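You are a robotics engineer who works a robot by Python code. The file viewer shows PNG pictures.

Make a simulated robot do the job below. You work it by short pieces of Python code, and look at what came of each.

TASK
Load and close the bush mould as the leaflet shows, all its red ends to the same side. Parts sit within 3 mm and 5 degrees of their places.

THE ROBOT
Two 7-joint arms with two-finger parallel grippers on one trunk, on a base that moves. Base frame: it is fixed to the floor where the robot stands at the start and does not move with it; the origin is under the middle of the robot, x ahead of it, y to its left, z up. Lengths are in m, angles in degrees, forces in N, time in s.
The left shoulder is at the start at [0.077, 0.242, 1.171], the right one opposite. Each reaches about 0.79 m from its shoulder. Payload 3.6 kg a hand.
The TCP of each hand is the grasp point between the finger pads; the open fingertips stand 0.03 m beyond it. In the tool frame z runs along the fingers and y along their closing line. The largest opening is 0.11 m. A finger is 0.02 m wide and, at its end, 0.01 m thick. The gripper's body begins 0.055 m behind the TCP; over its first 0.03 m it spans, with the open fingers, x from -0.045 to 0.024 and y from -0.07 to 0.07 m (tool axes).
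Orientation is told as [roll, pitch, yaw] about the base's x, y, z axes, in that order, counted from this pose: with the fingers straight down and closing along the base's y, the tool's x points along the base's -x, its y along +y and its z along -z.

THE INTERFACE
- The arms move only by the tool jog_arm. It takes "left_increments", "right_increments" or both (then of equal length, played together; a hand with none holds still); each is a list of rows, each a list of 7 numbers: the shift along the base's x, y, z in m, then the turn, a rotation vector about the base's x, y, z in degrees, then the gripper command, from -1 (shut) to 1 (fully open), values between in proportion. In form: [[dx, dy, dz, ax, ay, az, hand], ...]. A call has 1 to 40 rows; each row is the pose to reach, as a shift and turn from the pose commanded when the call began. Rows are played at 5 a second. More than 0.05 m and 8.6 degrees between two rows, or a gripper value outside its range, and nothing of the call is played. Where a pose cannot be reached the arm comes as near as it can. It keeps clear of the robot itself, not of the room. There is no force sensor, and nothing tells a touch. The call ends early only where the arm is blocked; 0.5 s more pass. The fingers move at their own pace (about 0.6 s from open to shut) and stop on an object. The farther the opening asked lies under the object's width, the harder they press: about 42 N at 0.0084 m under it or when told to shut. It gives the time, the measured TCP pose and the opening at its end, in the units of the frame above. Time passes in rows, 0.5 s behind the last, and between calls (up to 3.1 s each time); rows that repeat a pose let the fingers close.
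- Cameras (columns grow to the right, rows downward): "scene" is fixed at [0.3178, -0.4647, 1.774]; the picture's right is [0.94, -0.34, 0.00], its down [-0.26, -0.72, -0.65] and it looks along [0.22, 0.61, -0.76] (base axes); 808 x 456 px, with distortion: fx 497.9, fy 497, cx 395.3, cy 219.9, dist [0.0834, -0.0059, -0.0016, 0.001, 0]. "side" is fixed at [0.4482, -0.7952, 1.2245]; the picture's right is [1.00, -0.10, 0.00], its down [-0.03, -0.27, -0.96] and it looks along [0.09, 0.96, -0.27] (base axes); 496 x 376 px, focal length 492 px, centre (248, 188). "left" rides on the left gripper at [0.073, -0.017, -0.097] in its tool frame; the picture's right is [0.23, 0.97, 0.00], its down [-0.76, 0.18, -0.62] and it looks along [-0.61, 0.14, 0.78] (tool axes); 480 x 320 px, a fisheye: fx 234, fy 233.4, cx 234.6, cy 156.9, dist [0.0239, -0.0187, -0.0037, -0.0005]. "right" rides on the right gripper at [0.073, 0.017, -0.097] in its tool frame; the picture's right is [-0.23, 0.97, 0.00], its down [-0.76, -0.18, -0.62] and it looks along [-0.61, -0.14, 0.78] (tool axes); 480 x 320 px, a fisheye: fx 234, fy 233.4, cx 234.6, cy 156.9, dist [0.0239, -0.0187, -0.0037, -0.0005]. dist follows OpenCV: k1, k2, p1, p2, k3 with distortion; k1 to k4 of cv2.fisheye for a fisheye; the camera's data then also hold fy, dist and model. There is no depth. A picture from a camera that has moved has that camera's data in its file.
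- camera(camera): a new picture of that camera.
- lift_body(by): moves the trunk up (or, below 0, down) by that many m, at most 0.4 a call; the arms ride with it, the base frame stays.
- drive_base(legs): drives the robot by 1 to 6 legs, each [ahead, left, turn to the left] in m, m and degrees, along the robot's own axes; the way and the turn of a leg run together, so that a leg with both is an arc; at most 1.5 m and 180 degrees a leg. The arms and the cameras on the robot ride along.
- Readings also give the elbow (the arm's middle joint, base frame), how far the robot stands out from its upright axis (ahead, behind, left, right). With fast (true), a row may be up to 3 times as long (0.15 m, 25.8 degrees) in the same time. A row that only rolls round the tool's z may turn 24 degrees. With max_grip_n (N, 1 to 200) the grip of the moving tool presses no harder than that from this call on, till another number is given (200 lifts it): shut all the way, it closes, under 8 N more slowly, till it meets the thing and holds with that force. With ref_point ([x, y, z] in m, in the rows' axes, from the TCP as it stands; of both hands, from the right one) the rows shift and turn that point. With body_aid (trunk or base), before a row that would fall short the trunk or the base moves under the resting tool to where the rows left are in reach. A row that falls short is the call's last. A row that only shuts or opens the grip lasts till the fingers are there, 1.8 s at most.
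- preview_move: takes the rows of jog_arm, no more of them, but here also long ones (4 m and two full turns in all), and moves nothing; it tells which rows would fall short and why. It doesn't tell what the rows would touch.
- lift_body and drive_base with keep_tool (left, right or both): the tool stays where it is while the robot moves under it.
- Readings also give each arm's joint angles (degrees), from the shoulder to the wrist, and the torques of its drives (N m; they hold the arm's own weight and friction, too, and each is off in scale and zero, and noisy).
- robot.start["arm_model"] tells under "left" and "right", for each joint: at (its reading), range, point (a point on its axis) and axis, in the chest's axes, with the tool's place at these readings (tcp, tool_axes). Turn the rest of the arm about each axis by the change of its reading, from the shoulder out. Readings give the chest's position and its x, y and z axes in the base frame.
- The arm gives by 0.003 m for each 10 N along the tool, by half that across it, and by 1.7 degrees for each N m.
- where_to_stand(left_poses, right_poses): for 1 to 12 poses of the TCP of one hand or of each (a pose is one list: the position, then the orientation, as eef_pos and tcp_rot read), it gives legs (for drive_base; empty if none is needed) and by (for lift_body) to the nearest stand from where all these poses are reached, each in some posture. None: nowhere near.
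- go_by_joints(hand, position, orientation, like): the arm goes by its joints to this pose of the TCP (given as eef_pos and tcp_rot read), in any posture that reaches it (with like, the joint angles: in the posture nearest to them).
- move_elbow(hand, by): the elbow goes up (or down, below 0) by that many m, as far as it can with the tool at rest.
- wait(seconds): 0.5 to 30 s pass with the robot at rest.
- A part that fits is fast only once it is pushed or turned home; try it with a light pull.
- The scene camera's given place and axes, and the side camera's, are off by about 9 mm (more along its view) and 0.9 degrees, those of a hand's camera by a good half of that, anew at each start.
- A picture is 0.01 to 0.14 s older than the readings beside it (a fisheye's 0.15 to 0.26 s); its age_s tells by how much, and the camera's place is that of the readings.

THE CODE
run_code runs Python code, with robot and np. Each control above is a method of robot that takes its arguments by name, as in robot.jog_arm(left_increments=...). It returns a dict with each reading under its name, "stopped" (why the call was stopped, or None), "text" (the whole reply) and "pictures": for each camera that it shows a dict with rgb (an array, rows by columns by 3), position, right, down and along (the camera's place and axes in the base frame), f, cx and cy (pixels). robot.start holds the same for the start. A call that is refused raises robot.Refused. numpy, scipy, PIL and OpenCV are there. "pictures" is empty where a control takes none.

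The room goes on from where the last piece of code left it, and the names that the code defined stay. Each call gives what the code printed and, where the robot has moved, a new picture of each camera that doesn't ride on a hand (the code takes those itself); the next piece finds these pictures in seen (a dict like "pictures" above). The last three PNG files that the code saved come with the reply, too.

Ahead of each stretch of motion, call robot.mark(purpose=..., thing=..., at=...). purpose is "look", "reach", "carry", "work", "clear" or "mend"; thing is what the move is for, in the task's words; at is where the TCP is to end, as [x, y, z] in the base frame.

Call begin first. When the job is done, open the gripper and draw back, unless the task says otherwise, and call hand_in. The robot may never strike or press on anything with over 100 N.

Request:
begin()

```text
The code runs in /workdir/runs/start0.
time: 0.0
left_eef_pos: [0.3507, 0.4495, 1.1074]
left_tcp_rot: [0.0, 0.0, 0.0]
left_width: 0.1099
left_joint angles: [47.7, 88.4, -12.6, 116.5, 163.2, -150.3, 91.7]
left_joint torques: [7.21, 8.89, 5.93, -0.78, -0.02, -0.06, 0.06]
left_elbow: [0.1078, 0.5546, 1.1773]
right_eef_pos: [0.5217, -0.3547, 1.19]
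right_tcp_rot: [0.0, 0.0, 0.0]
right_width: 0.1102
right_joint angles: [128.6, 50.0, -97.0, 77.8, -128.9, 140.5, 154.9]
right_joint torques: [13.4, -3.93, 5.87, -1.05, -0.15, -0.11, 0.06]
right_elbow: [0.2756, -0.4623, 1.2764]
trunk travel left (down, up): [-0.287, 0.476]
robot x, y, heading: [-0.0001, 0.0009, 0.1]
stands out: [0.576, 0.282, 0.617, 0.528]
chest position: [0.0578, 0.0008, 1.1742]
chest axes: [[0.9872, 0.0, -0.1594], [0.0, 1.0, -0.0001], [0.1594, 0.0001, 0.9872]]
at 0 s; pictures: scene, side
```

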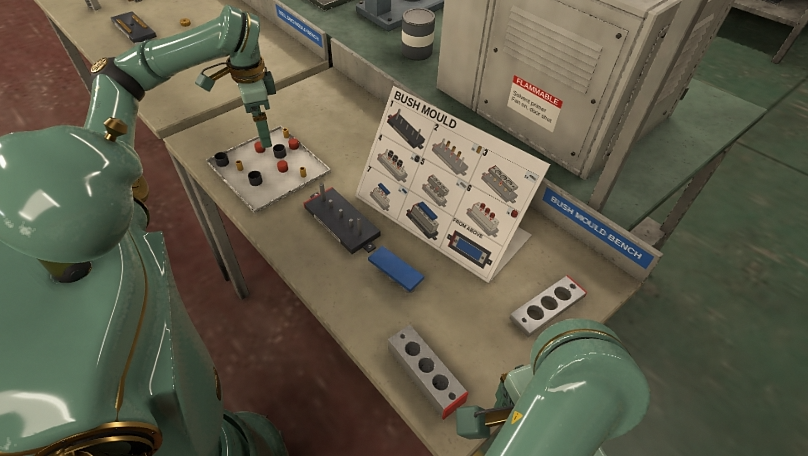

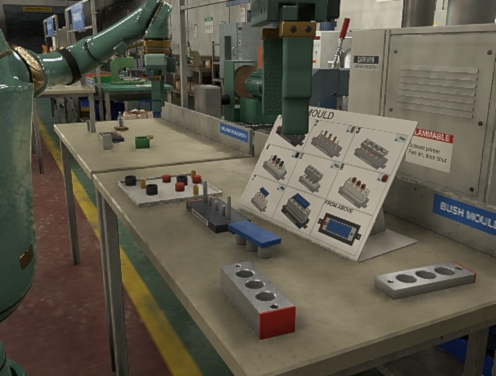

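```python
from PIL import Image
import cv2, json
def save(p,name,box=None,s=1):
    im=Image.fromarray(p['rgb'] if isinstance(p,dict) else p)
    if box: im=im.crop(box)
    im=im.resize((int(im.width*s),int(im.height*s)),Image.LANCZOS); im.save(name)
print(robot.start.keys())
S=robot.start['pictures']
for k,v in S['scene'].items():
    if k!='rgb': print(k,v)
save(S['scene'],'a.png',(350,75,560,290),5)
L=robot.camera(camera='left'); R=robot.camera(camera='right')
print(L['text'])
save(L['pictures']['left'],'b.png',s=2);save(R['pictures']['right'],'c.png',s=2)
print(robot.start['arm_model'])
```

```text
dict_keys(['stopped', 'text', 'time', 'left_eef_pos', 'left_tcp_rot', 'left_width', 'left_joint angles', 'left_joint torques', 'left_elbow', 'right_eef_pos', 'right_tcp_rot', 'right_width', 'right_joint angles', 'right_joint torques', 'right_elbow', 'trunk travel left (down, up)', 'robot x, y, heading', 'stands out', 'chest position', 'chest axes', 'pictures', 'arm_model'])
position [ 0.3178 -0.4647  1.774 ]
right [ 0.94  -0.341  0.   ]
down [-0.2597 -0.7159 -0.6481]
along [ 0.221   0.6093 -0.7615]
f 497.9
cx 395.3
cy 219.9
fy 497.0
dist [ 0.0834 -0.0059 -0.0016  0.001   0.    ]
model radial
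age_s 0.109
taken
{'left': {'at': [47.74, 88.42, -12.61, 116.54, 163.18, -150.34, 91.7], 'range': [[-66.0, 170.0], [-23.0, 147.0], [-147.0, 147.0], [2.0, 144.0], [-164.0, 164.0], [-164.0, 164.0], [-172.0, 172.0]], 'point': [[0.0194, 0.1736, 0.0002], [0.0194, 0.2416, 0.0002], [0.0213, 0.3352, -0.0015], [0.0496, 0.5533, 0.0112], [0.1274, 0.5377, 0.0665], [0.2688, 0.4492, 0.169], [0.2776, 0.4492, 0.1147]], 'axis': [[0.0, -1.0, -0.0001], [0.6722, 0.0, 0.7404], [-0.0204, -0.9996, 0.0185], [0.5755, -0.0269, -0.8173], [-0.7223, 0.452, -0.5235], [-0.9344, 0.025, 0.3554], [-0.1599, -0.0003, 0.9871]], 'slides': [False, False, False, False, False, False, False], 'tcp': [0.2992, 0.4492, -0.0186], 'tool_axes': [[-0.9871, -0.0005, -0.1599], [-0.0005, 1.0, 0.0003], [0.1599, 0.0003, -0.9871]]}, 'right': {'at': [128.59, 50.02, -96.99, 77.75, -128.88, 140.54, 154.86], 'range': [[-66.0, 170.0], [-23.0, 147.0], [-147.0, 147.0], [2.0, 144.0], [-164.0, 164.0], [-164.0, 164.0], [-172.0, 172.0]], 'point': [[0.0194, -0.1737, 0.0002], [0.0194, -0.2418, 0.0002], [0.0664, -0.3135, 0.0377], [0.1956, -0.4623, 0.1364], [0.2759, -0.4456, 0.1875], [0.425, -0.3554, 0.2768], [0.4338, -0.3554, 0.2225]], 'axis': [[0.0, -1.0, -0.0001], [0.6242, 0.0, -0.7813], [0.502, -0.7663, 0.401], [-0.5467, 0.0781, 0.8337], [0.7614, 0.4606, 0.4561], [0.4431, 0.784, -0.4348], [0.1594, 0.0004, -0.9872]], 'slides': [False, False, False, False, False, False, False], 'tcp': [0.4553, -0.3553, 0.0892], 'tool_axes': [[-0.9872, 0.0003, -0.1594], [0.0003, 1.0, 0.0004], [0.1594, 0.0004, -0.9872]]}}
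at 0 s; pictures: a.png, b.png, c.png
```

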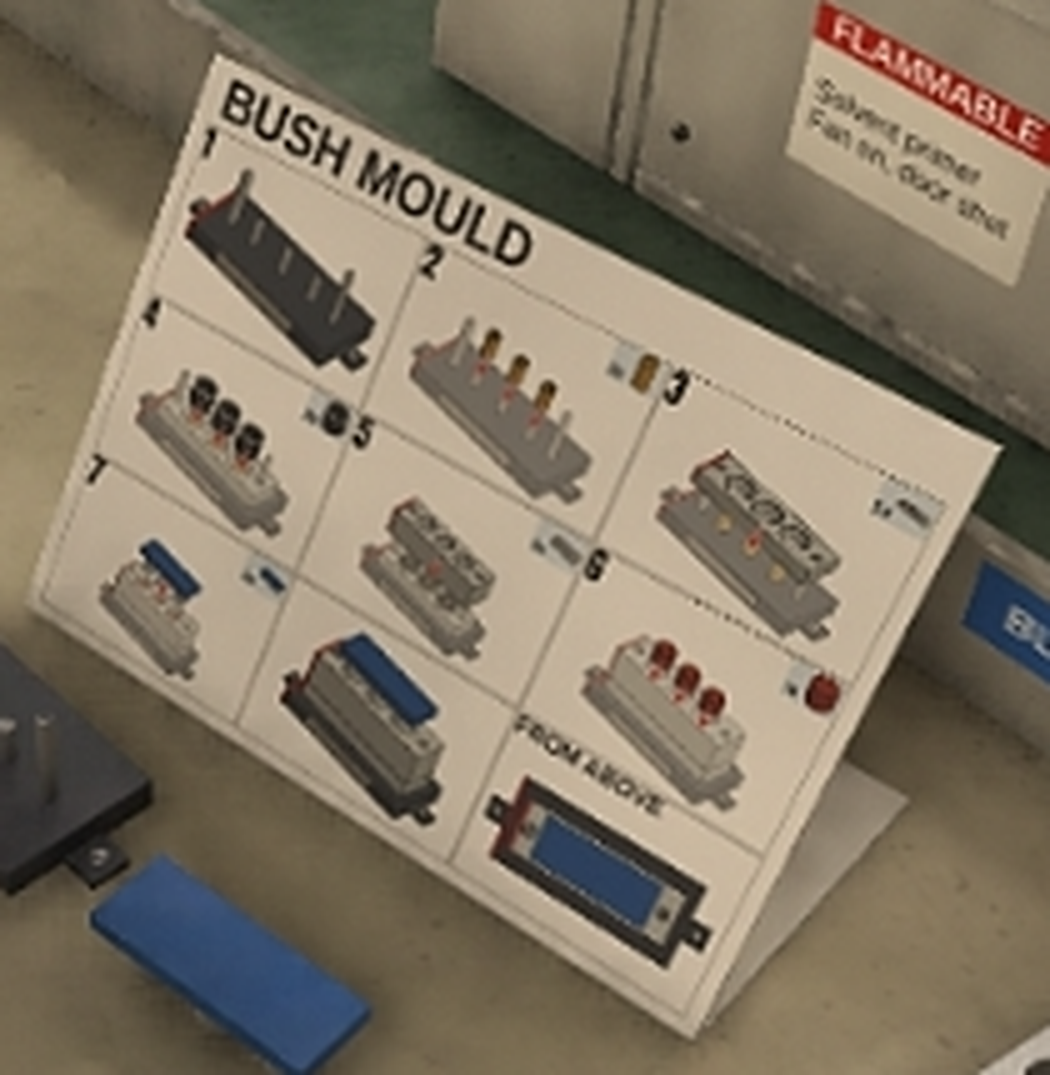

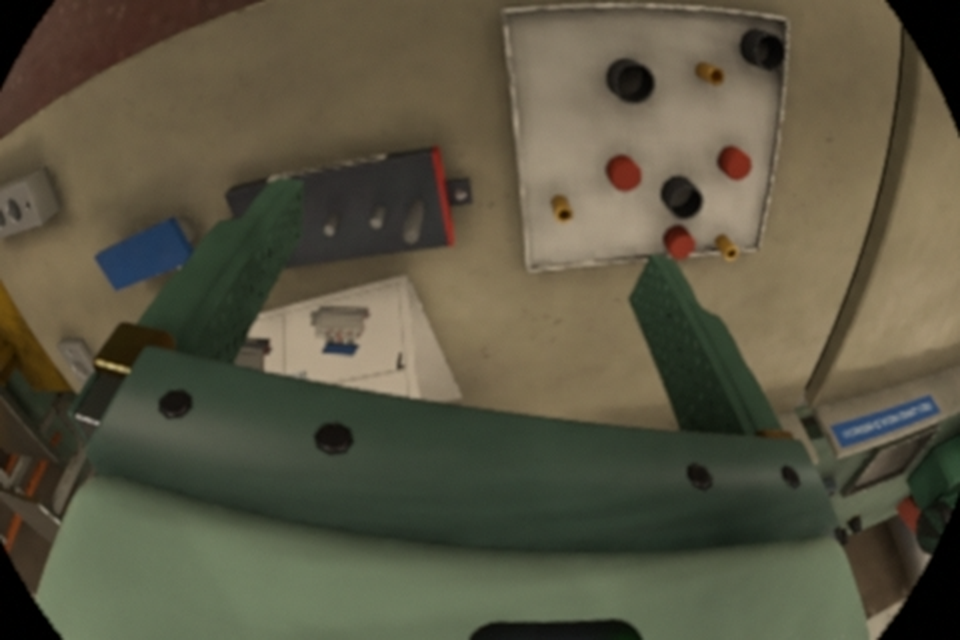

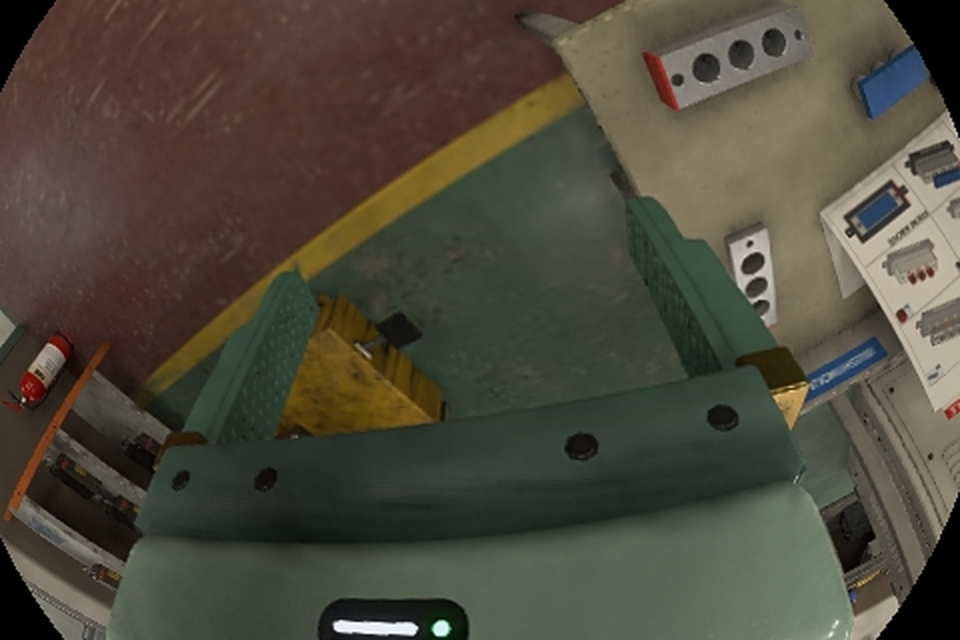

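```python
save(S['scene'],'a.png',(195,110,435,300),5)
save(S['scene'],'b.png',(370,255,610,430),5)
save(S['side'],'c.png',(100,90,490,350),3.5)
for k,v in S['side'].items():
    if k!='rgb': print(k,v)
for k,v in L['pictures']['left'].items():
    if k!='rgb': print(k,v)
```

```text
position [ 0.4482 -0.7952  1.2245]
right [ 0.9954 -0.0962  0.    ]
down [-0.0259 -0.2675 -0.9632]
along [ 0.0927  0.9588 -0.2687]
f 492.2
cx 248.0
cy 188.0
age_s 0.055
position [0.2773 0.4336 1.2048]
right [-2.282e-01  9.736e-01 -1.000e-04]
down [0.7605 0.1783 0.6244]
along [ 0.6078  0.1424 -0.7811]
f 234.0
cx 234.6
cy 156.9
fy 233.4
dist [ 0.0239 -0.0187 -0.0037 -0.0005]
model fisheye
age_s 0.235
at 0 s; pictures: a.png, b.png, c.png
```

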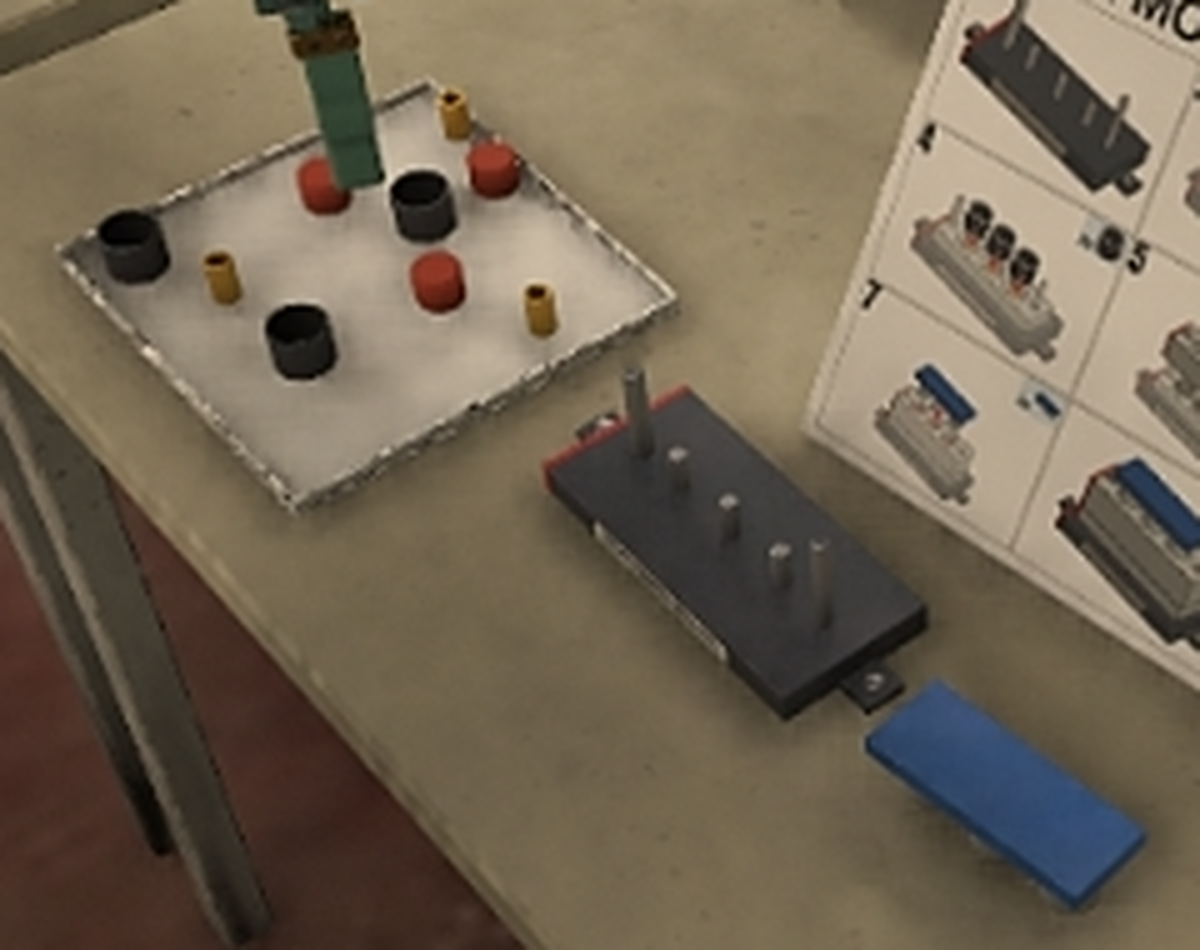

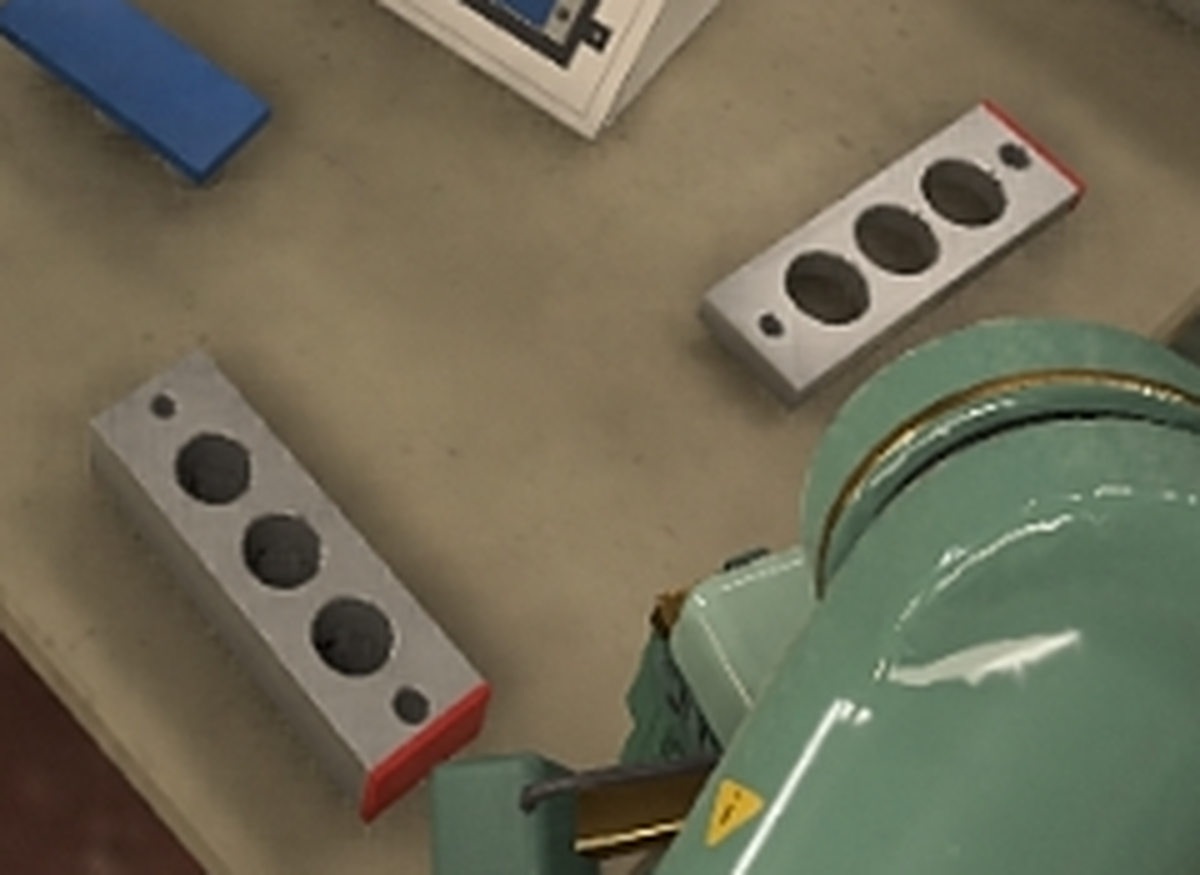

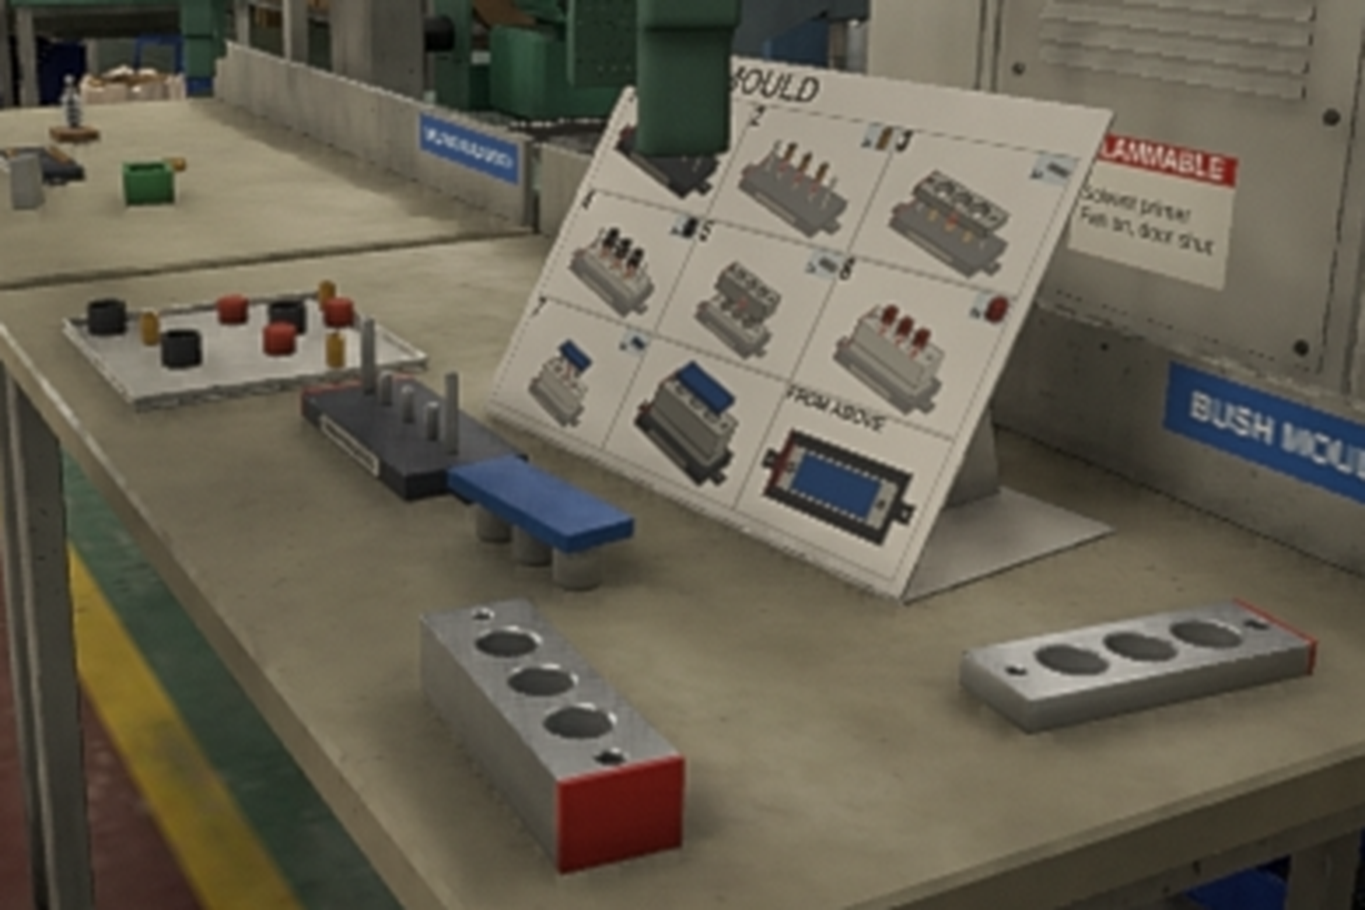

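```python
from scipy.spatial.transform import Rotation as Rot
from scipy.optimize import least_squares
def camR(c): 
    M=np.array([c['right'],c['down'],c['along']],float)
    u,_,vt=np.linalg.svd(M); return u@vt
def proj(c,P):
    P=np.atleast_2d(np.array(P,float)); q=(P-np.array(c['position']))@camR(c).T
    fx=c['f'];fy=c.get('fy',fx); m=c.get('model')
    if m=='fisheye':
        r=np.hypot(q[:,0],q[:,1]); th=np.arctan2(r,q[:,2]); k=c['dist']
        td=th*(1+k[0]*th**2+k[1]*th**4+k[2]*th**6+k[3]*th**8)
        x=q[:,0]/np.maximum(r,1e-12)*td; y=q[:,1]/np.maximum(r,1e-12)*td
    else:
        x=q[:,0]/q[:,2]; y=q[:,1]/q[:,2]
        if m=='radial':
            k1,k2,p1,p2,k3=c['dist']; r2=x*x+y*y; g=1+k1*r2+k2*r2**2+k3*r2**3
            x,y=x*g+2*p1*x*y+p2*(r2+2*x*x), y*g+p1*(r2+2*y*y)+2*p2*x*y
    return np.c_[fx*x+c['cx'],fy*y+c['cy']]
def ray(c,uv):
    uv=np.atleast_2d(np.array(uv,float)); fx=c['f'];fy=c.get('fy',fx); m=c.get('model')
    x=(uv[:,0]-c['cx'])/fx; y=(uv[:,1]-c['cy'])/fy
    if m=='fisheye':
        td=np.hypot(x,y); th=td.copy(); k=c['dist']
        for _ in range(20):
            th=td/(1+k[0]*th**2+k[1]*th**4+k[2]*th**6+k[3]*th**8)
        s=np.sin(th)/np.maximum(td,1e-12); q=np.c_[x*s,y*s,np.cos(th)]
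    else:
        if m=='radial':
            K=np.array([[fx,0,c['cx']],[0,fy,c['cy']],[0,0,1]])
            o=cv2.undistortPoints(uv.reshape(-1,1,2),K,np.array(c['dist'])).reshape(-1,2); x,y=o[:,0],o[:,1]
        q=np.c_[x,y,np.ones(len(x))]; q/=np.linalg.norm(q,axis=1)[:,None]
    return q@camR(c)
def onz(c,uv,z):
    d=ray(c,uv); p=np.array(c['position']); t=(z-p[2])/d[:,2]; return p+d*t[:,None]
def tri(obs):
    A=np.zeros((3,3));b=np.zeros(3)
    for c,uv in obs:
        d=ray(c,uv)[0]; M=np.eye(3)-np.outer(d,d); A+=M; b+=M@np.array(c['position'])
    P=np.linalg.solve(A,b); return P,[ (proj(c,P)[0]-uv).round(1) for c,uv in obs]
src=np.float32([[350+218/5,75+55/5],[350+1002/5,75+447/5],[350+695/5,75+1040/5],[350+28/5,75+603/5]])-0.5
dst=np.float32([[0,0],[1400,0],[1400,1100],[0,1100]])
H=cv2.getPerspectiveTransform(src,dst)
Image.fromarray(cv2.warpPerspective(S['scene']['rgb'],H,(1400,1100),flags=cv2.INTER_CUBIC)).save('a.png')
src=np.float32([[100+628/3.5,90+88/3.5],[100+1113/3.5,90+110/3.5],[100+902/3.5,90+600/3.5],[100+483/3.5,90+413/3.5]])-0.5
H=cv2.getPerspectiveTransform(src,dst)
Image.fromarray(cv2.warpPerspective(S['side']['rgb'],H,(1400,1100),flags=cv2.INTER_CUBIC)).save('b.png')
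L0=L['pictures']['left'];R0=R['pictures']['right']
save(L0,'c.png',(100,0,410,150),4.5)
```

```text
at 0 s; pictures: a.png, b.png, c.png
```

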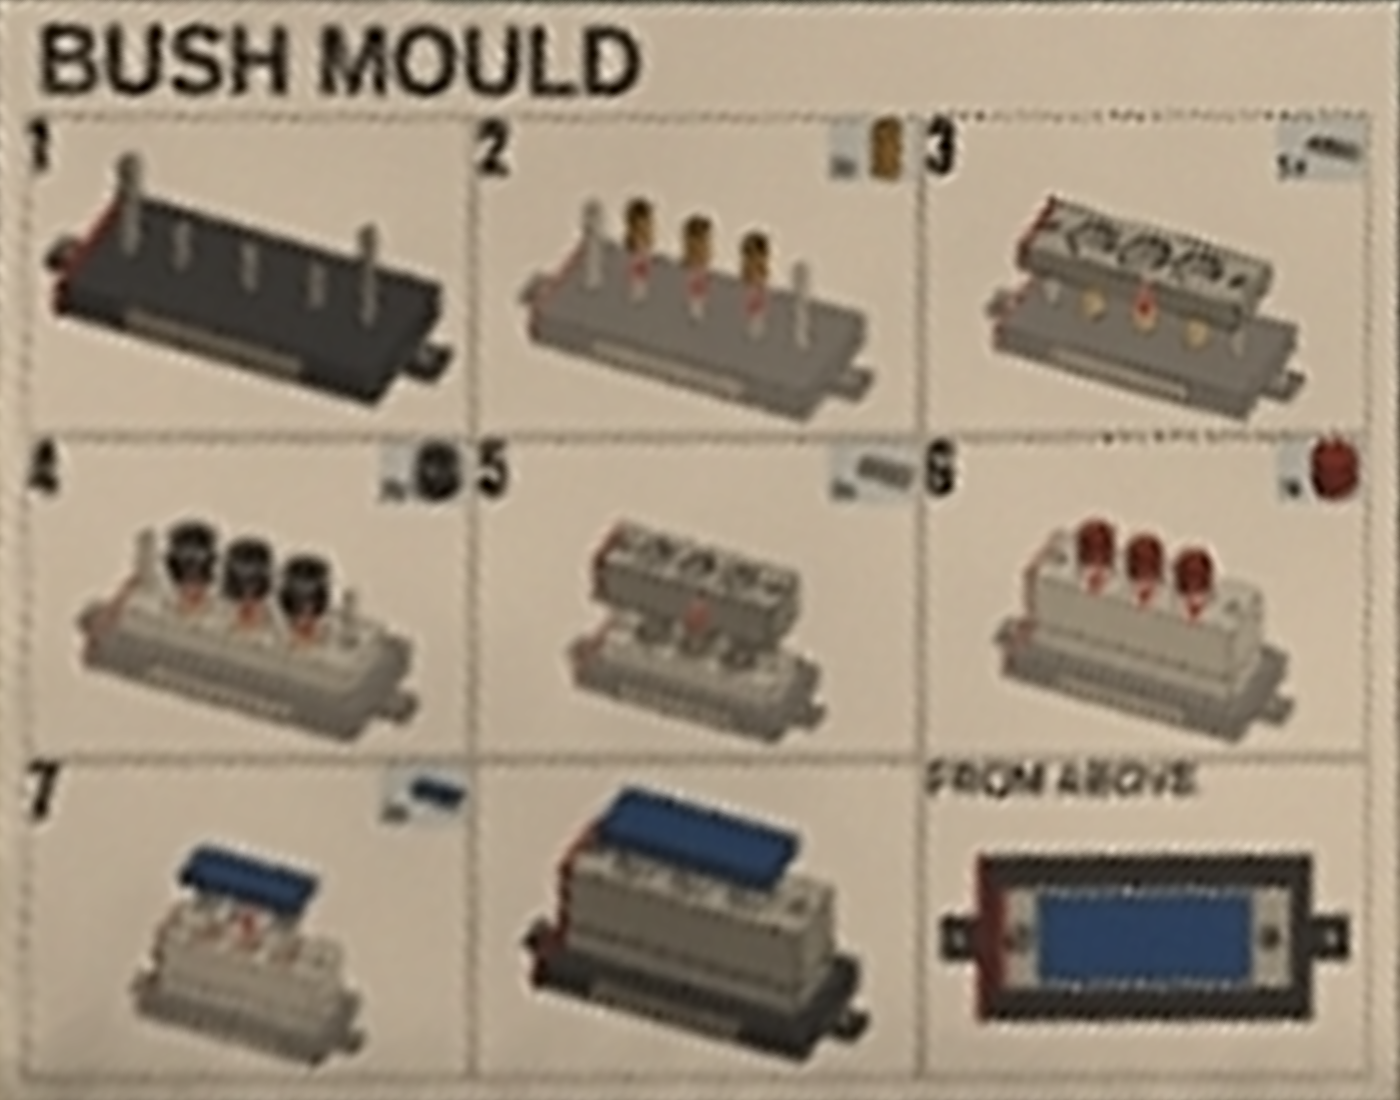

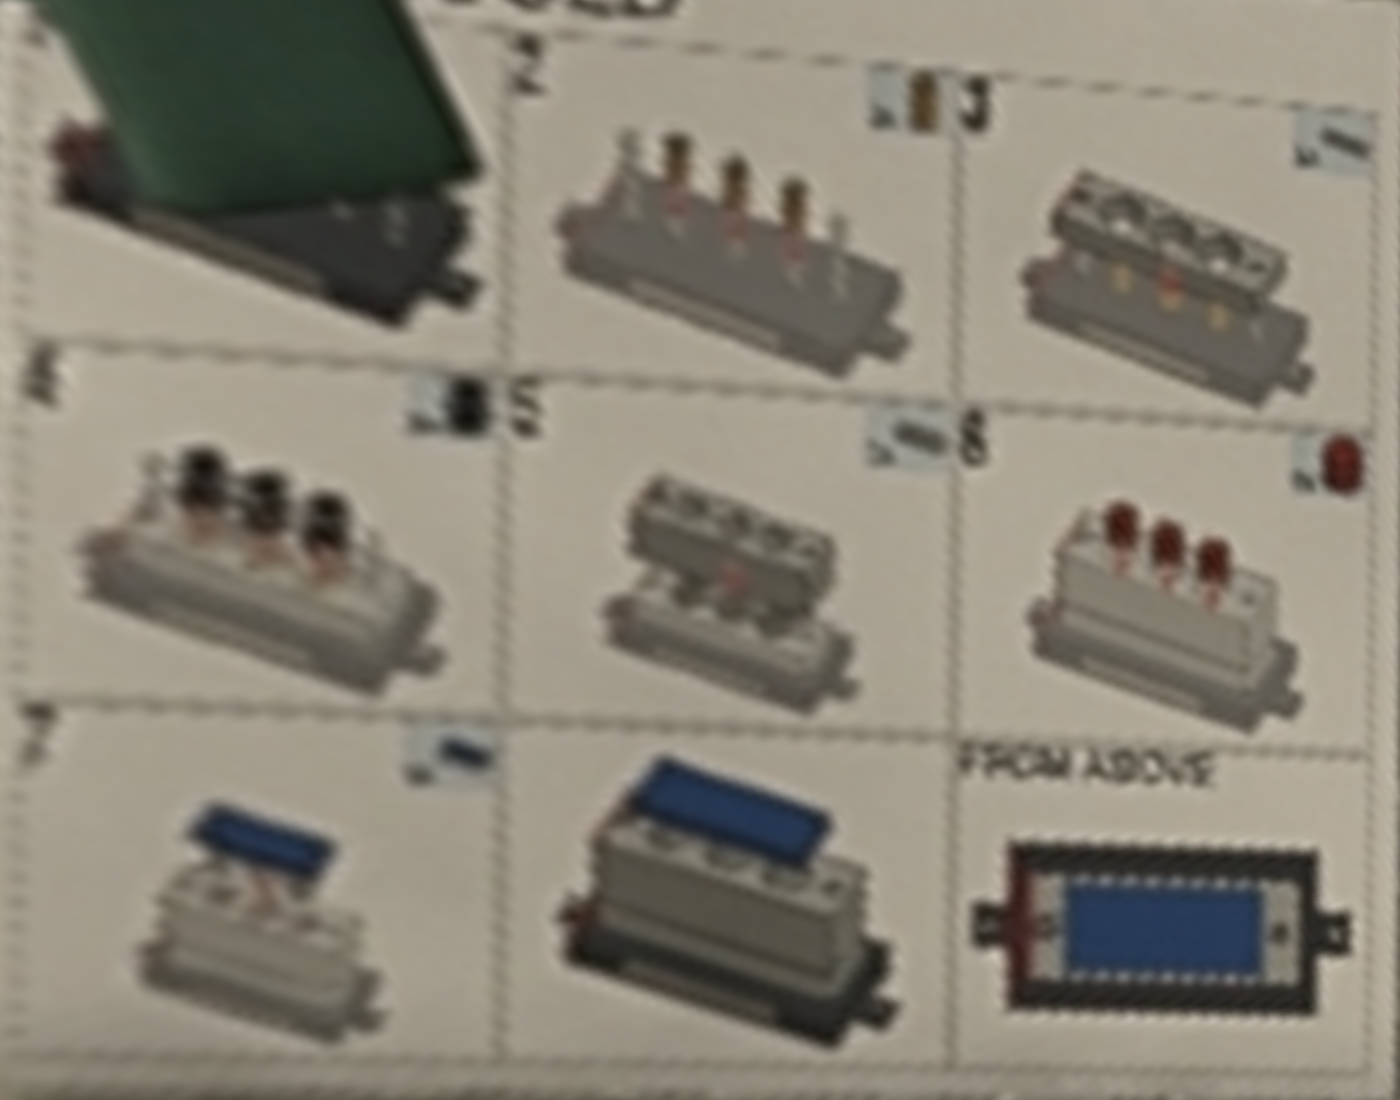

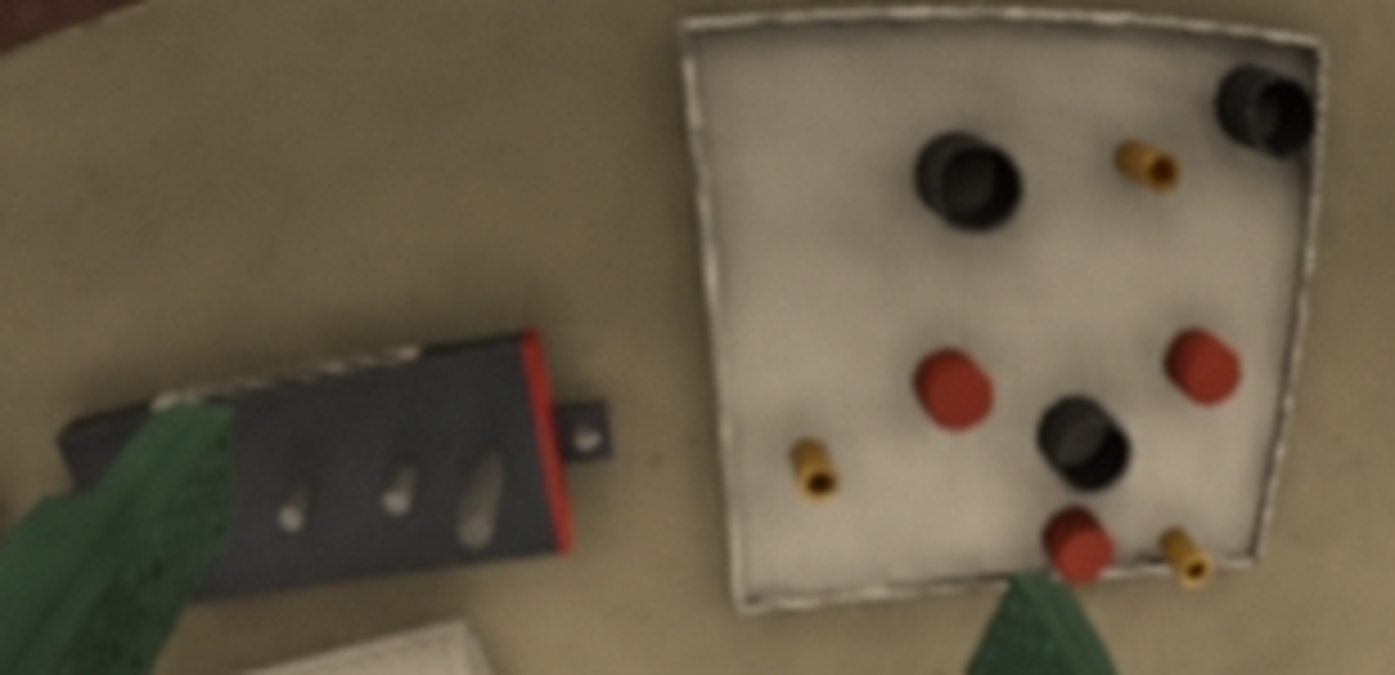

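```python
save(R0,'a.png',(300,0,480,180),6)
save(S['side'],'b.png',(110,160,290,270),8)
save(S['side'],'c.png',(210,250,490,350),5)
```

```text
at 0 s; pictures: a.png, b.png, c.png
```

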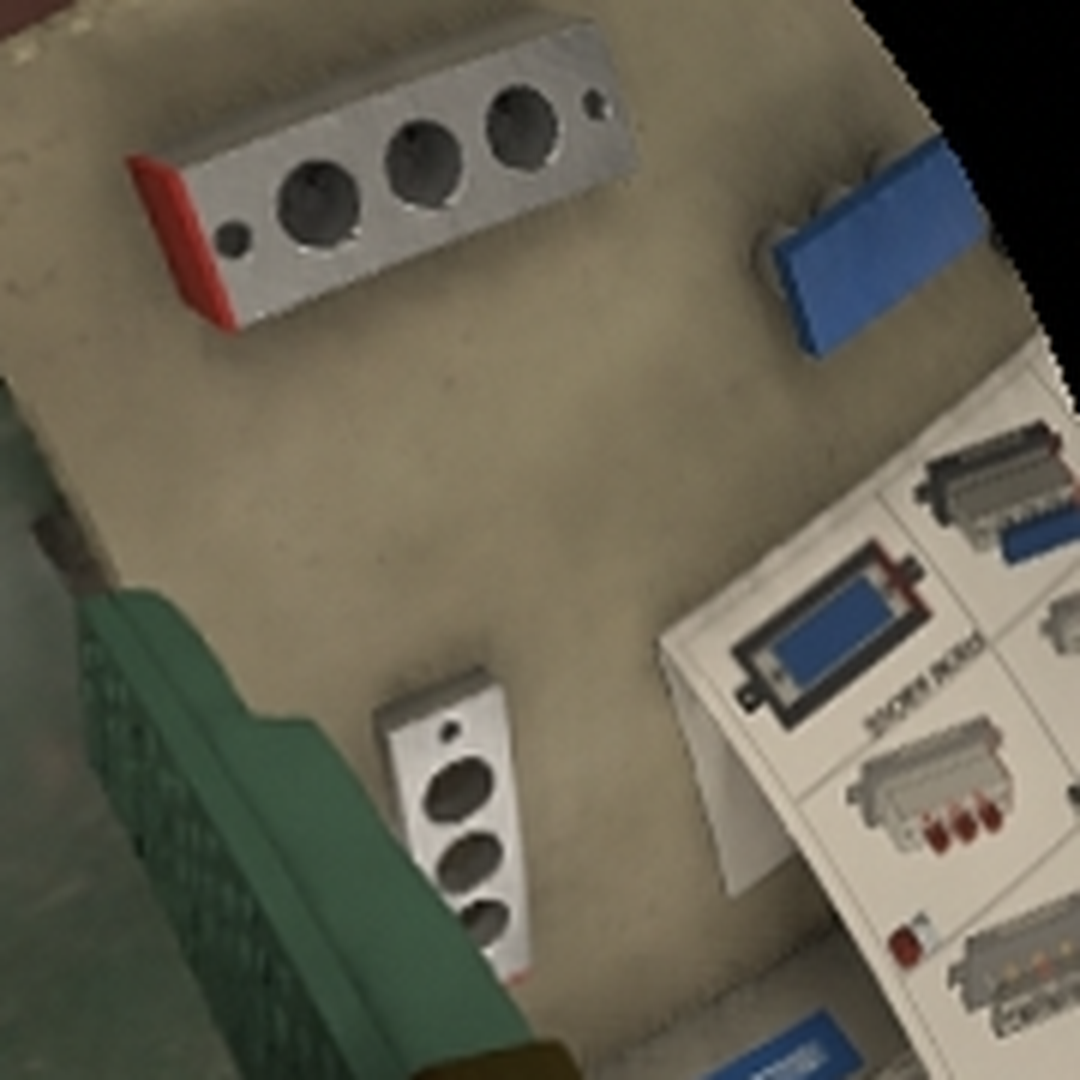

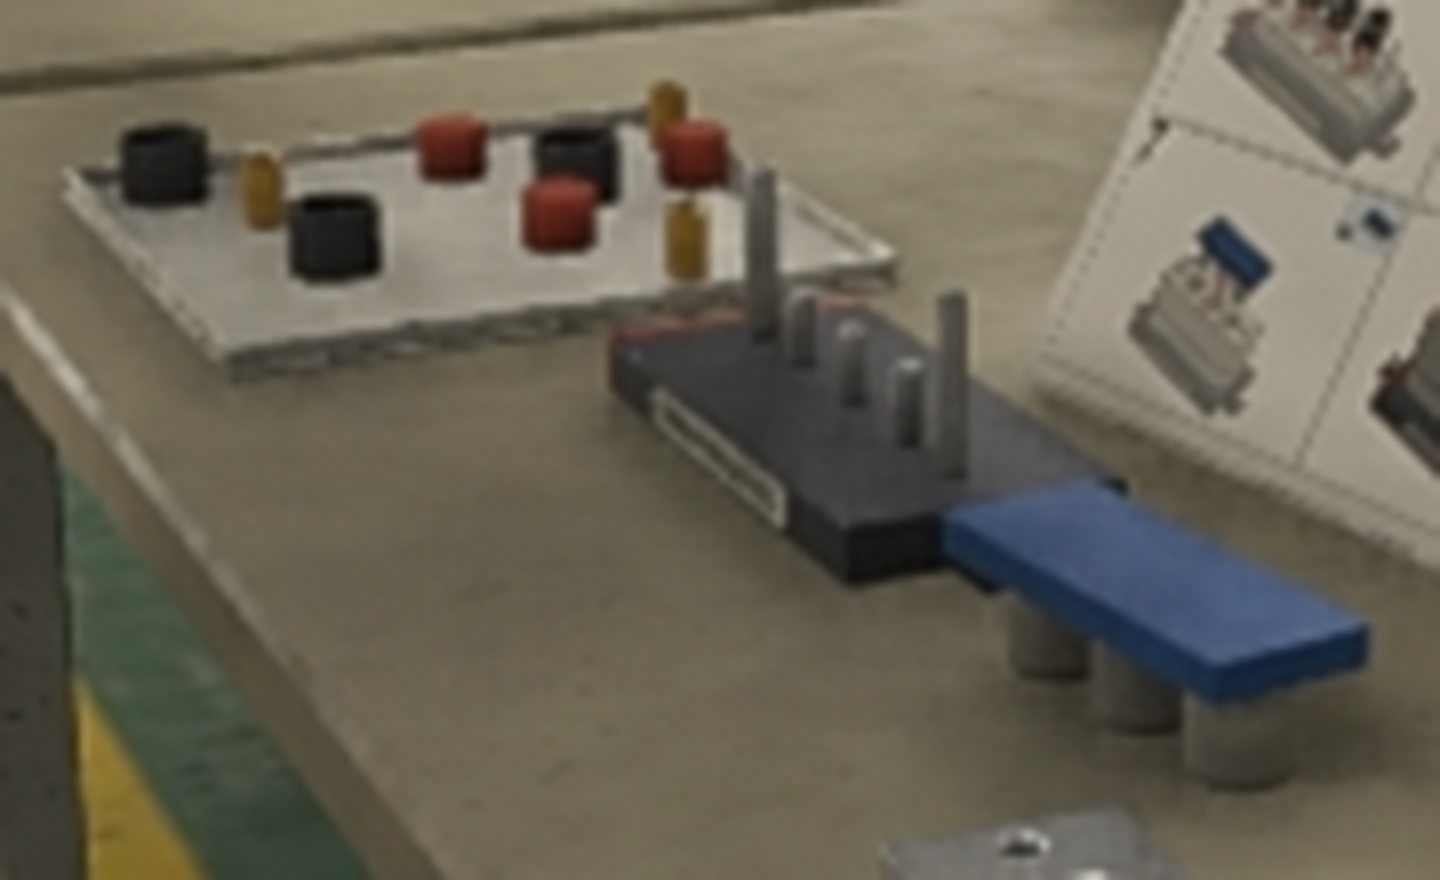

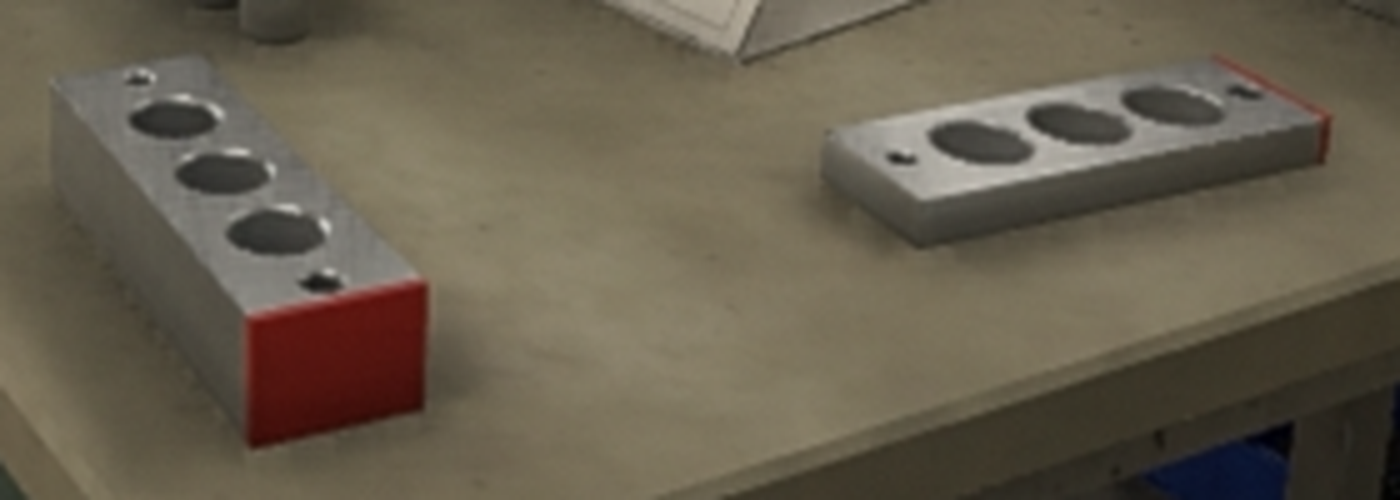

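```python
PICS={'sc0':('scene',S['scene']),'sd0':('side',S['side']),'L0':('left',L0),'R0':('right',R0)}
OBS=[]
def add(pic,o,s,d,sig=0.4):
    for k,v in d.items(): OBS.append((pic,k,np.array([o[0]+v[0]/s,o[1]+v[1]/s]),sig))
add('sc0',(195,110),5,dict(s1=(538,292),s2=(218,259),s3=(451,97),r1=(436,271),r2=(491,161),k1=(298,326),k2=(421,190),k3=(129,231),
  t1=(295,500),t2=(678,297),t3=(430,80),t4=(56,250),b1=(544,467),b2=(686,386),b3=(927,607),b4=(784,697),
  G1=(633,372),p1=(678,453),p2=(728,500),p3=(779,549),G2=(819,545),u1=(866,740),u2=(937,680),u3=(1145,833),u4=(1073,895)))
add('sc0',(370,255),5,dict(Tg2=(163,405),Th3=(213,468),Th2=(282,550),Th1=(352,636),Tg1=(411,705),Tc1=(91,422),Tc2=(200,347),Tc3=(490,686),Tc4=(368,777),Tb4=(366,822),
  Ng2=(770,324),Nh3=(828,287),Nh2=(897,239),Nh1=(963,192),Ng1=(1014,156),Nc1=(703,301),Nc2=(986,100),Nc3=(1085,187),Nc4=(797,391),lf=(593,139)))
add('sd0',(110,160),8,dict(s1=(686,205),s2=(262,158),s3=(666,88),r1=(559,188),r2=(693,131),r3=(451,125),k1=(334,206),k2=(575,138),k3=(163,135),
  G1=(763,172),p1=(801,294),p2=(850,326),p3=(907,362),G2=(953,294),b1=(610,333),b2=(858,297),b3=(1126,481),b4=(848,529),
  u1=(944,515),u2=(1097,481),u3=(1369,625),u4=(1218,666),t1=(226,353),t2=(895,255),t4=(66,175)))
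add('sd0',(210,250),5,dict(Tg2=(139,77),Th3=(176,116),Th2=(226,171),Th1=(279,229),Tg1=(322,280),Tc1=(51,80),Tc2=(204,56),Tc3=(428,281),Tc4=(248,318),Tb4=(250,449),
  Ng2=(903,156),Nh3=(982,141),Nh2=(1080,122),Nh1=(1173,104),Ng1=(1244,92),Nc1=(824,131),Nc2=(1219,57),Nc3=(1331,114),Nc4=(921,202),lf=(740,64)))
add('L0',(100,0),4.5,dict(s1=(820,482),s2=(1162,172),s3=(1194,568),r1=(959,396),r2=(1083,555),r3=(1210,374),k1=(978,187),k2=(1090,450),k3=(1277,117),
  G1=(474,533),p1=(396,503),p2=(291,517),b1=(535,329),b2=(572,552),b4=(60,440),t1=(683,25),t2=(738,605),t3=(1258,562),t4=(1325,45)),0.5)
add('R0',(300,0),6,dict(Tg1=(233,240),Th1=(319,205),Th2=(424,165),Th3=(523,129),Tg2=(596,105),Tc4=(172,170),Tc3=(234,332),Tb4=(127,158),u3=(820,357),u4=(786,250),
  Ng2=(450,731),Nh3=(459,790),Nh2=(470,862),Nc1=(499,682),Nc4=(386,731),lf=(660,640)))
def adj(c,o):
    c2=dict(c); Rm=camR(c); c2['position']=np.array(c['position'])+o[:3]@Rm
    R2=Rot.from_rotvec(o[3:6]).as_matrix().T@Rm
    c2['right'],c2['down'],c2['along']=R2; return c2
CN=['scene','side','left','right']
PRI={'scene':[.004,.004,.007]+[np.radians(.55)]*3,'side':[.004,.004,.007]+[np.radians(.55)]*3,'left':[.0025,.0025,.004]+[np.radians(.33)]*3,'right':[.0025,.0025,.004]+[np.radians(.33)]*3}
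OFF={k:np.zeros(6) for k in CN}; PT={}
SAMEZ=[['s1','s2','s3'],['r1','r2','r3'],['k1','k2','k3'],['t1','t2','t3','t4'],['b1','b2','b3','b4'],['p1','p2','p3'],['G1','G2'],['u1','u2','u3','u4'],
 ['Tg1','Tg2','Th1','Th2','Th3','Tc1','Tc2','Tc3','Tc4'],['Ng1','Ng2','Nh1','Nh2','Nh3','Nc1','Nc2','Nc3','Nc4']]
EXTRA=[]
def BA(verbose=True):
    names=sorted({o[1] for o in OBS})
    for n in names:
        if n not in PT:
            ob=[(PICS[o[0]][1],o[2]) for o in OBS if o[1]==n]
            PT[n]=tri(ob)[0] if len(ob)>1 else onz(ob[0][0],ob[0][1],0.88)[0]
    ix={n:i for i,n in enumerate(names)}
    x0=np.r_[np.concatenate([OFF[k] for k in CN]),np.concatenate([PT[n] for n in names])]
    by={p:[o for o in OBS if o[0]==p] for p in PICS}; by={p:v for p,v in by.items() if v}
    pre={p:(np.array([ix[o[1]] for o in v]),np.array([o[2] for o in v]),np.array([o[3] for o in v])) for p,v in by.items()}
    def f(x):
        off={k:x[6*i:6*i+6] for i,k in enumerate(CN)}; P=x[24:].reshape(-1,3); r=[]
        for p,(ii,uv,sg) in pre.items():
            c=adj(PICS[p][1],off[PICS[p][0]]); r.append(((proj(c,P[ii])-uv)/sg[:,None]).ravel())
        for k in CN: r.append(off[k]/PRI[k])
        for g in SAMEZ:
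            z=P[[ix[n] for n in g if n in ix],2]; r.append((z-z.mean())/0.0003)
        D={n:P[i] for n,i in ix.items()}
        for e in EXTRA: r.append(np.atleast_1d(e(D,off)))
        return np.concatenate(r)
    s=least_squares(f,x0,x_scale=0.001,loss='soft_l1',f_scale=1.5)
    for i,k in enumerate(CN): OFF[k]=s.x[6*i:6*i+6]
    for n,i in ix.items(): PT[n]=s.x[24+3*i:27+3*i]
    cov=np.linalg.pinv(s.jac.T@s.jac); sd=np.sqrt(np.diag(cov))
    if verbose:
        for k in CN: print(k,(OFF[k][:3]*1e3).round(1),np.degrees(OFF[k][3:]).round(2))
        for n in names: print(n,(PT[n]*1e3).round(1),(sd[24+3*ix[n]:27+3*ix[n]]*1e3).round(1))
    for o in OBS:
        e=proj(adj(PICS[o[0]][1],OFF[PICS[o[0]][0]]),PT[o[1]])[0]-o[2]
        if np.linalg.norm(e)>2.2*o[3]: print('res',o[0],o[1],e.round(1))
    print('cost',s.cost,len(OBS))
BA()
```

```text
scene [ 2.7  2.5 -1.7] [ 0.88  0.35 -0.2 ]
side [ 1.6  2.6 -3.9] [-0.33 -0.03  0.1 ]
left [-0.3  0.5 -1.2] [0.11 0.01 0.01]
right [ 2.  -1.1 -5. ] [ 0.15 -0.23 -0.06]
G1 [457.1 429.6 891.8] [3.  3.  3.3]
G2 [510.  288.5 891.7] [2.9 3.  3.3]
Nc1 [747.1 -33.6 834.7] [3.3 2.8 3.5]
Nc2 [917.9  15.2 834.5] [4.2 3.2 3.5]
Nc3 [932.2 -38.4 834.7] [4.2 3.2 3.5]
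Nc4 [762.1 -85.7 834.5] [3.4 2.8 3.5]
Ng1 [912.1 -15.  834.5] [4.1 3.2 3.5]
Ng2 [767.9 -54.  834.6] [3.4 2.8 3.5]
Nh1 [880.7 -23.5 834.6] [4.  3.1 3.5]
Nh2 [840.5 -34.7 834.6] [3.7 2.9 3.5]
Nh3 [799.7 -46.  834.6] [3.5 2.9 3.5]
Tb4 [ 526.4 -180.   816.8] [2.6 2.5 3.4]
Tc1 [476.5 -12.5 858.4] [2.5 2.5 3.2]
Tc2 [531.    3.9 858.3] [2.7 2.6 3.2]
Tc3 [ 580.7 -162.9  858.4] [2.7 2.4 3.2]
Tc4 [ 525.1 -178.8  858.4] [2.5 2.4 3.2]
Tg1 [ 549.8 -160.1  858.5] [2.6 2.4 3.2]
Tg2 [507.  -14.8 858.4] [2.6 2.5 3.2]
Th1 [ 540.6 -128.7  858.5] [2.6 2.4 3.2]
Th2 [528.9 -88.3 858.4] [2.6 2.4 3.2]
Th3 [516.5 -47.2 858.5] [2.6 2.5 3.2]
b1 [404.4 436.4 835.4] [3.2 3.1 3.4]
b2 [489.  468.9 835.5] [3.2 3.3 3.4]
b3 [559.7 280.2 835.4] [3.  3.  3.4]
b4 [478.  250.2 835.4] [2.9 2.9 3.4]
k1 [305.2 571.  845.5] [3.2 3.5 3.7]
k2 [387.7 656.3 845.6] [3.5 4.1 3.7]
k3 [232.4 674.7 845.6] [3.5 4.2 3.7]
lf [750.   67.1 815.4] [3.5 3.3 3.7]
p1 [468.3 398.2 860.6] [3.  3.  3.3]
p2 [482.6 358.8 860.6] [3.  2.9 3.3]
p3 [497.7 319.7 860.6] [3.  3.1 3.3]
r1 [383.3 594.8 842. ] [3.3 3.7 3.7]
r2 [432.4 676.9 841.9] [3.6 4.3 3.8]
r3 [339.5 694.8 842. ] [3.5 4.4 3.8]
s1 [430.6 553.4 846.4] [3.3 3.5 3.7]
s2 [273.6 635.9 846.4] [3.4 3.9 3.7]
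s3 [421.7 731.8 846.4] [3.6 4.6 3.7]
t1 [280.9 461.  826.9] [3.1 3.1 3.6]
t2 [504.3 545.3 826.9] [3.4 3.6 3.6]
t3 [416.  780.2 826.8] [3.8 5.  3.7]
t4 [191.4 696.3 826.8] [3.6 4.3 3.7]
u1 [502.  196.9 857.3] [2.8 2.8 3.3]
u2 [544.8 219.2 857.3] [2.9 2.9 3.3]
u3 [603.2 106.8 857.3] [2.9 2.8 3.3]
u4 [561.2  85.3 857.2] [2.8 2.7 3.3]
res L0 b1 [-0.2  2.5]
cost 43.41959589399631 125
at 0 s; pictures: none, as the robot has not moved
```

```python
def cam(p): return adj(PICS[p][1],OFF[PICS[p][0]])
sc=cam('sc0')
u=PT['G1']-PT['G2'];u[2]=0;u/=np.linalg.norm(u);v=np.array([u[1],-u[0],0]);TH=np.degrees(np.arctan2(v[1],v[0]));print(u,v,TH)
for nm,uv in dict(e1=(165,140),e2=(300,300),e3=(432,455),back=(640,287),lfL=(356,196),back2=(333,68)).items():
    P=onz(sc,uv,0.816)[0];print(nm,P.round(3),round(P@v,3),round(P@u,3))
print('leaflet top',tri([(sc,np.array([350+1002/5,75+447/5])),(cam('sd0'),np.array([100+1113/3.5,90+110/3.5]))]),tri([(sc,np.array([350+218/5,75+55/5])),(cam('sd0'),np.array([100+628/3.5,90+88/3.5]))]))
for n in ['p2','Nh2','Th2','s1','s2','s3','k1','k2','k3','r1','r2','r3']: print(n,round(PT[n]@v,3),round(PT[n]@u,3))
def P6(n,z,yaw): return [float(PT[n][0]),float(PT[n][1]),z,0,0,yaw]
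lp=[P6('s3',.86,-69.5),P6('s2',.86,-69.5),P6('k3',.86,-69.5),P6('p1',.87,-69.5),P6('p3',.87,-69.5),P6('p2',.98,-69.5)]
print(robot.where_to_stand(left_poses=lp)['text'])
for y in (110.5,-69.5):
    rp=[P6('Nh2',.85,y-95.5),P6('p2',.87,y),P6('p2',.98,y),P6('Th2',.86,y-176 if y>0 else y+184)]
    print(y,robot.where_to_stand(left_poses=lp,right_poses=rp)['text'])
    print(y,robot.where_to_stand(right_poses=rp)['text'])
    print(y,robot.where_to_stand(left_poses=rp)['text'])
```

```text
[-0.3515242  0.9361788  0.       ] [0.9361788 0.3515242 0.       ] 20.580570099931656
e1 [0.089 0.834 0.816] 0.377 0.75
e2 [0.331 0.167 0.816] 0.369 0.04
e3 [ 0.483 -0.23   0.816] 0.371 -0.385
back [ 1.063 -0.056  0.816] 0.976 -0.427
lfL [0.544 0.434 0.816] 0.662 0.216
back2 [0.65  1.047 0.816] 0.976 0.752
leaflet top (array([0.8781953 , 0.13498683, 1.08251475]), [array([-0.6,  0.2]), array([ 0.6, -0.2])]) (array([0.67840553, 0.54840942, 1.04738349]), [array([-4.5,  2. ]), array([ 4.2, -1.5])])
p2 0.578 0.166
Nh2 0.775 -0.328
Th2 0.464 -0.269
s1 0.598 0.367
s2 0.48 0.499
s3 0.652 0.537
k1 0.486 0.427
k2 0.594 0.478
k3 0.455 0.55
r1 0.568 0.422
r2 0.643 0.482
r3 0.562 0.531
legs: [[0.075, 0.075, 0.0]]
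by: -0.1
110.5 legs: [[0.225, 0.15, 0.0], [0.0, 0.0, 30.0]]
by: 0.1
110.5 legs: [[0.15, 0.15, 0.0], [0.0, 0.0, 60.0]]
by: 0.0
110.5 legs: [[0.225, -0.075, 0.0], [0.0, 0.0, -15.0]]
by: -0.1
-69.5 legs: [[0.225, 0.15, 0.0], [0.0, 0.0, 30.0]]
by: 0.1
-69.5 legs: [[0.15, 0.15, 0.0], [0.0, 0.0, 60.0]]
by: 0.0
-69.5 legs: [[0.225, -0.075, 0.0], [0.0, 0.0, -15.0]]
by: -0.1
at 0 s; pictures: scene, side
```

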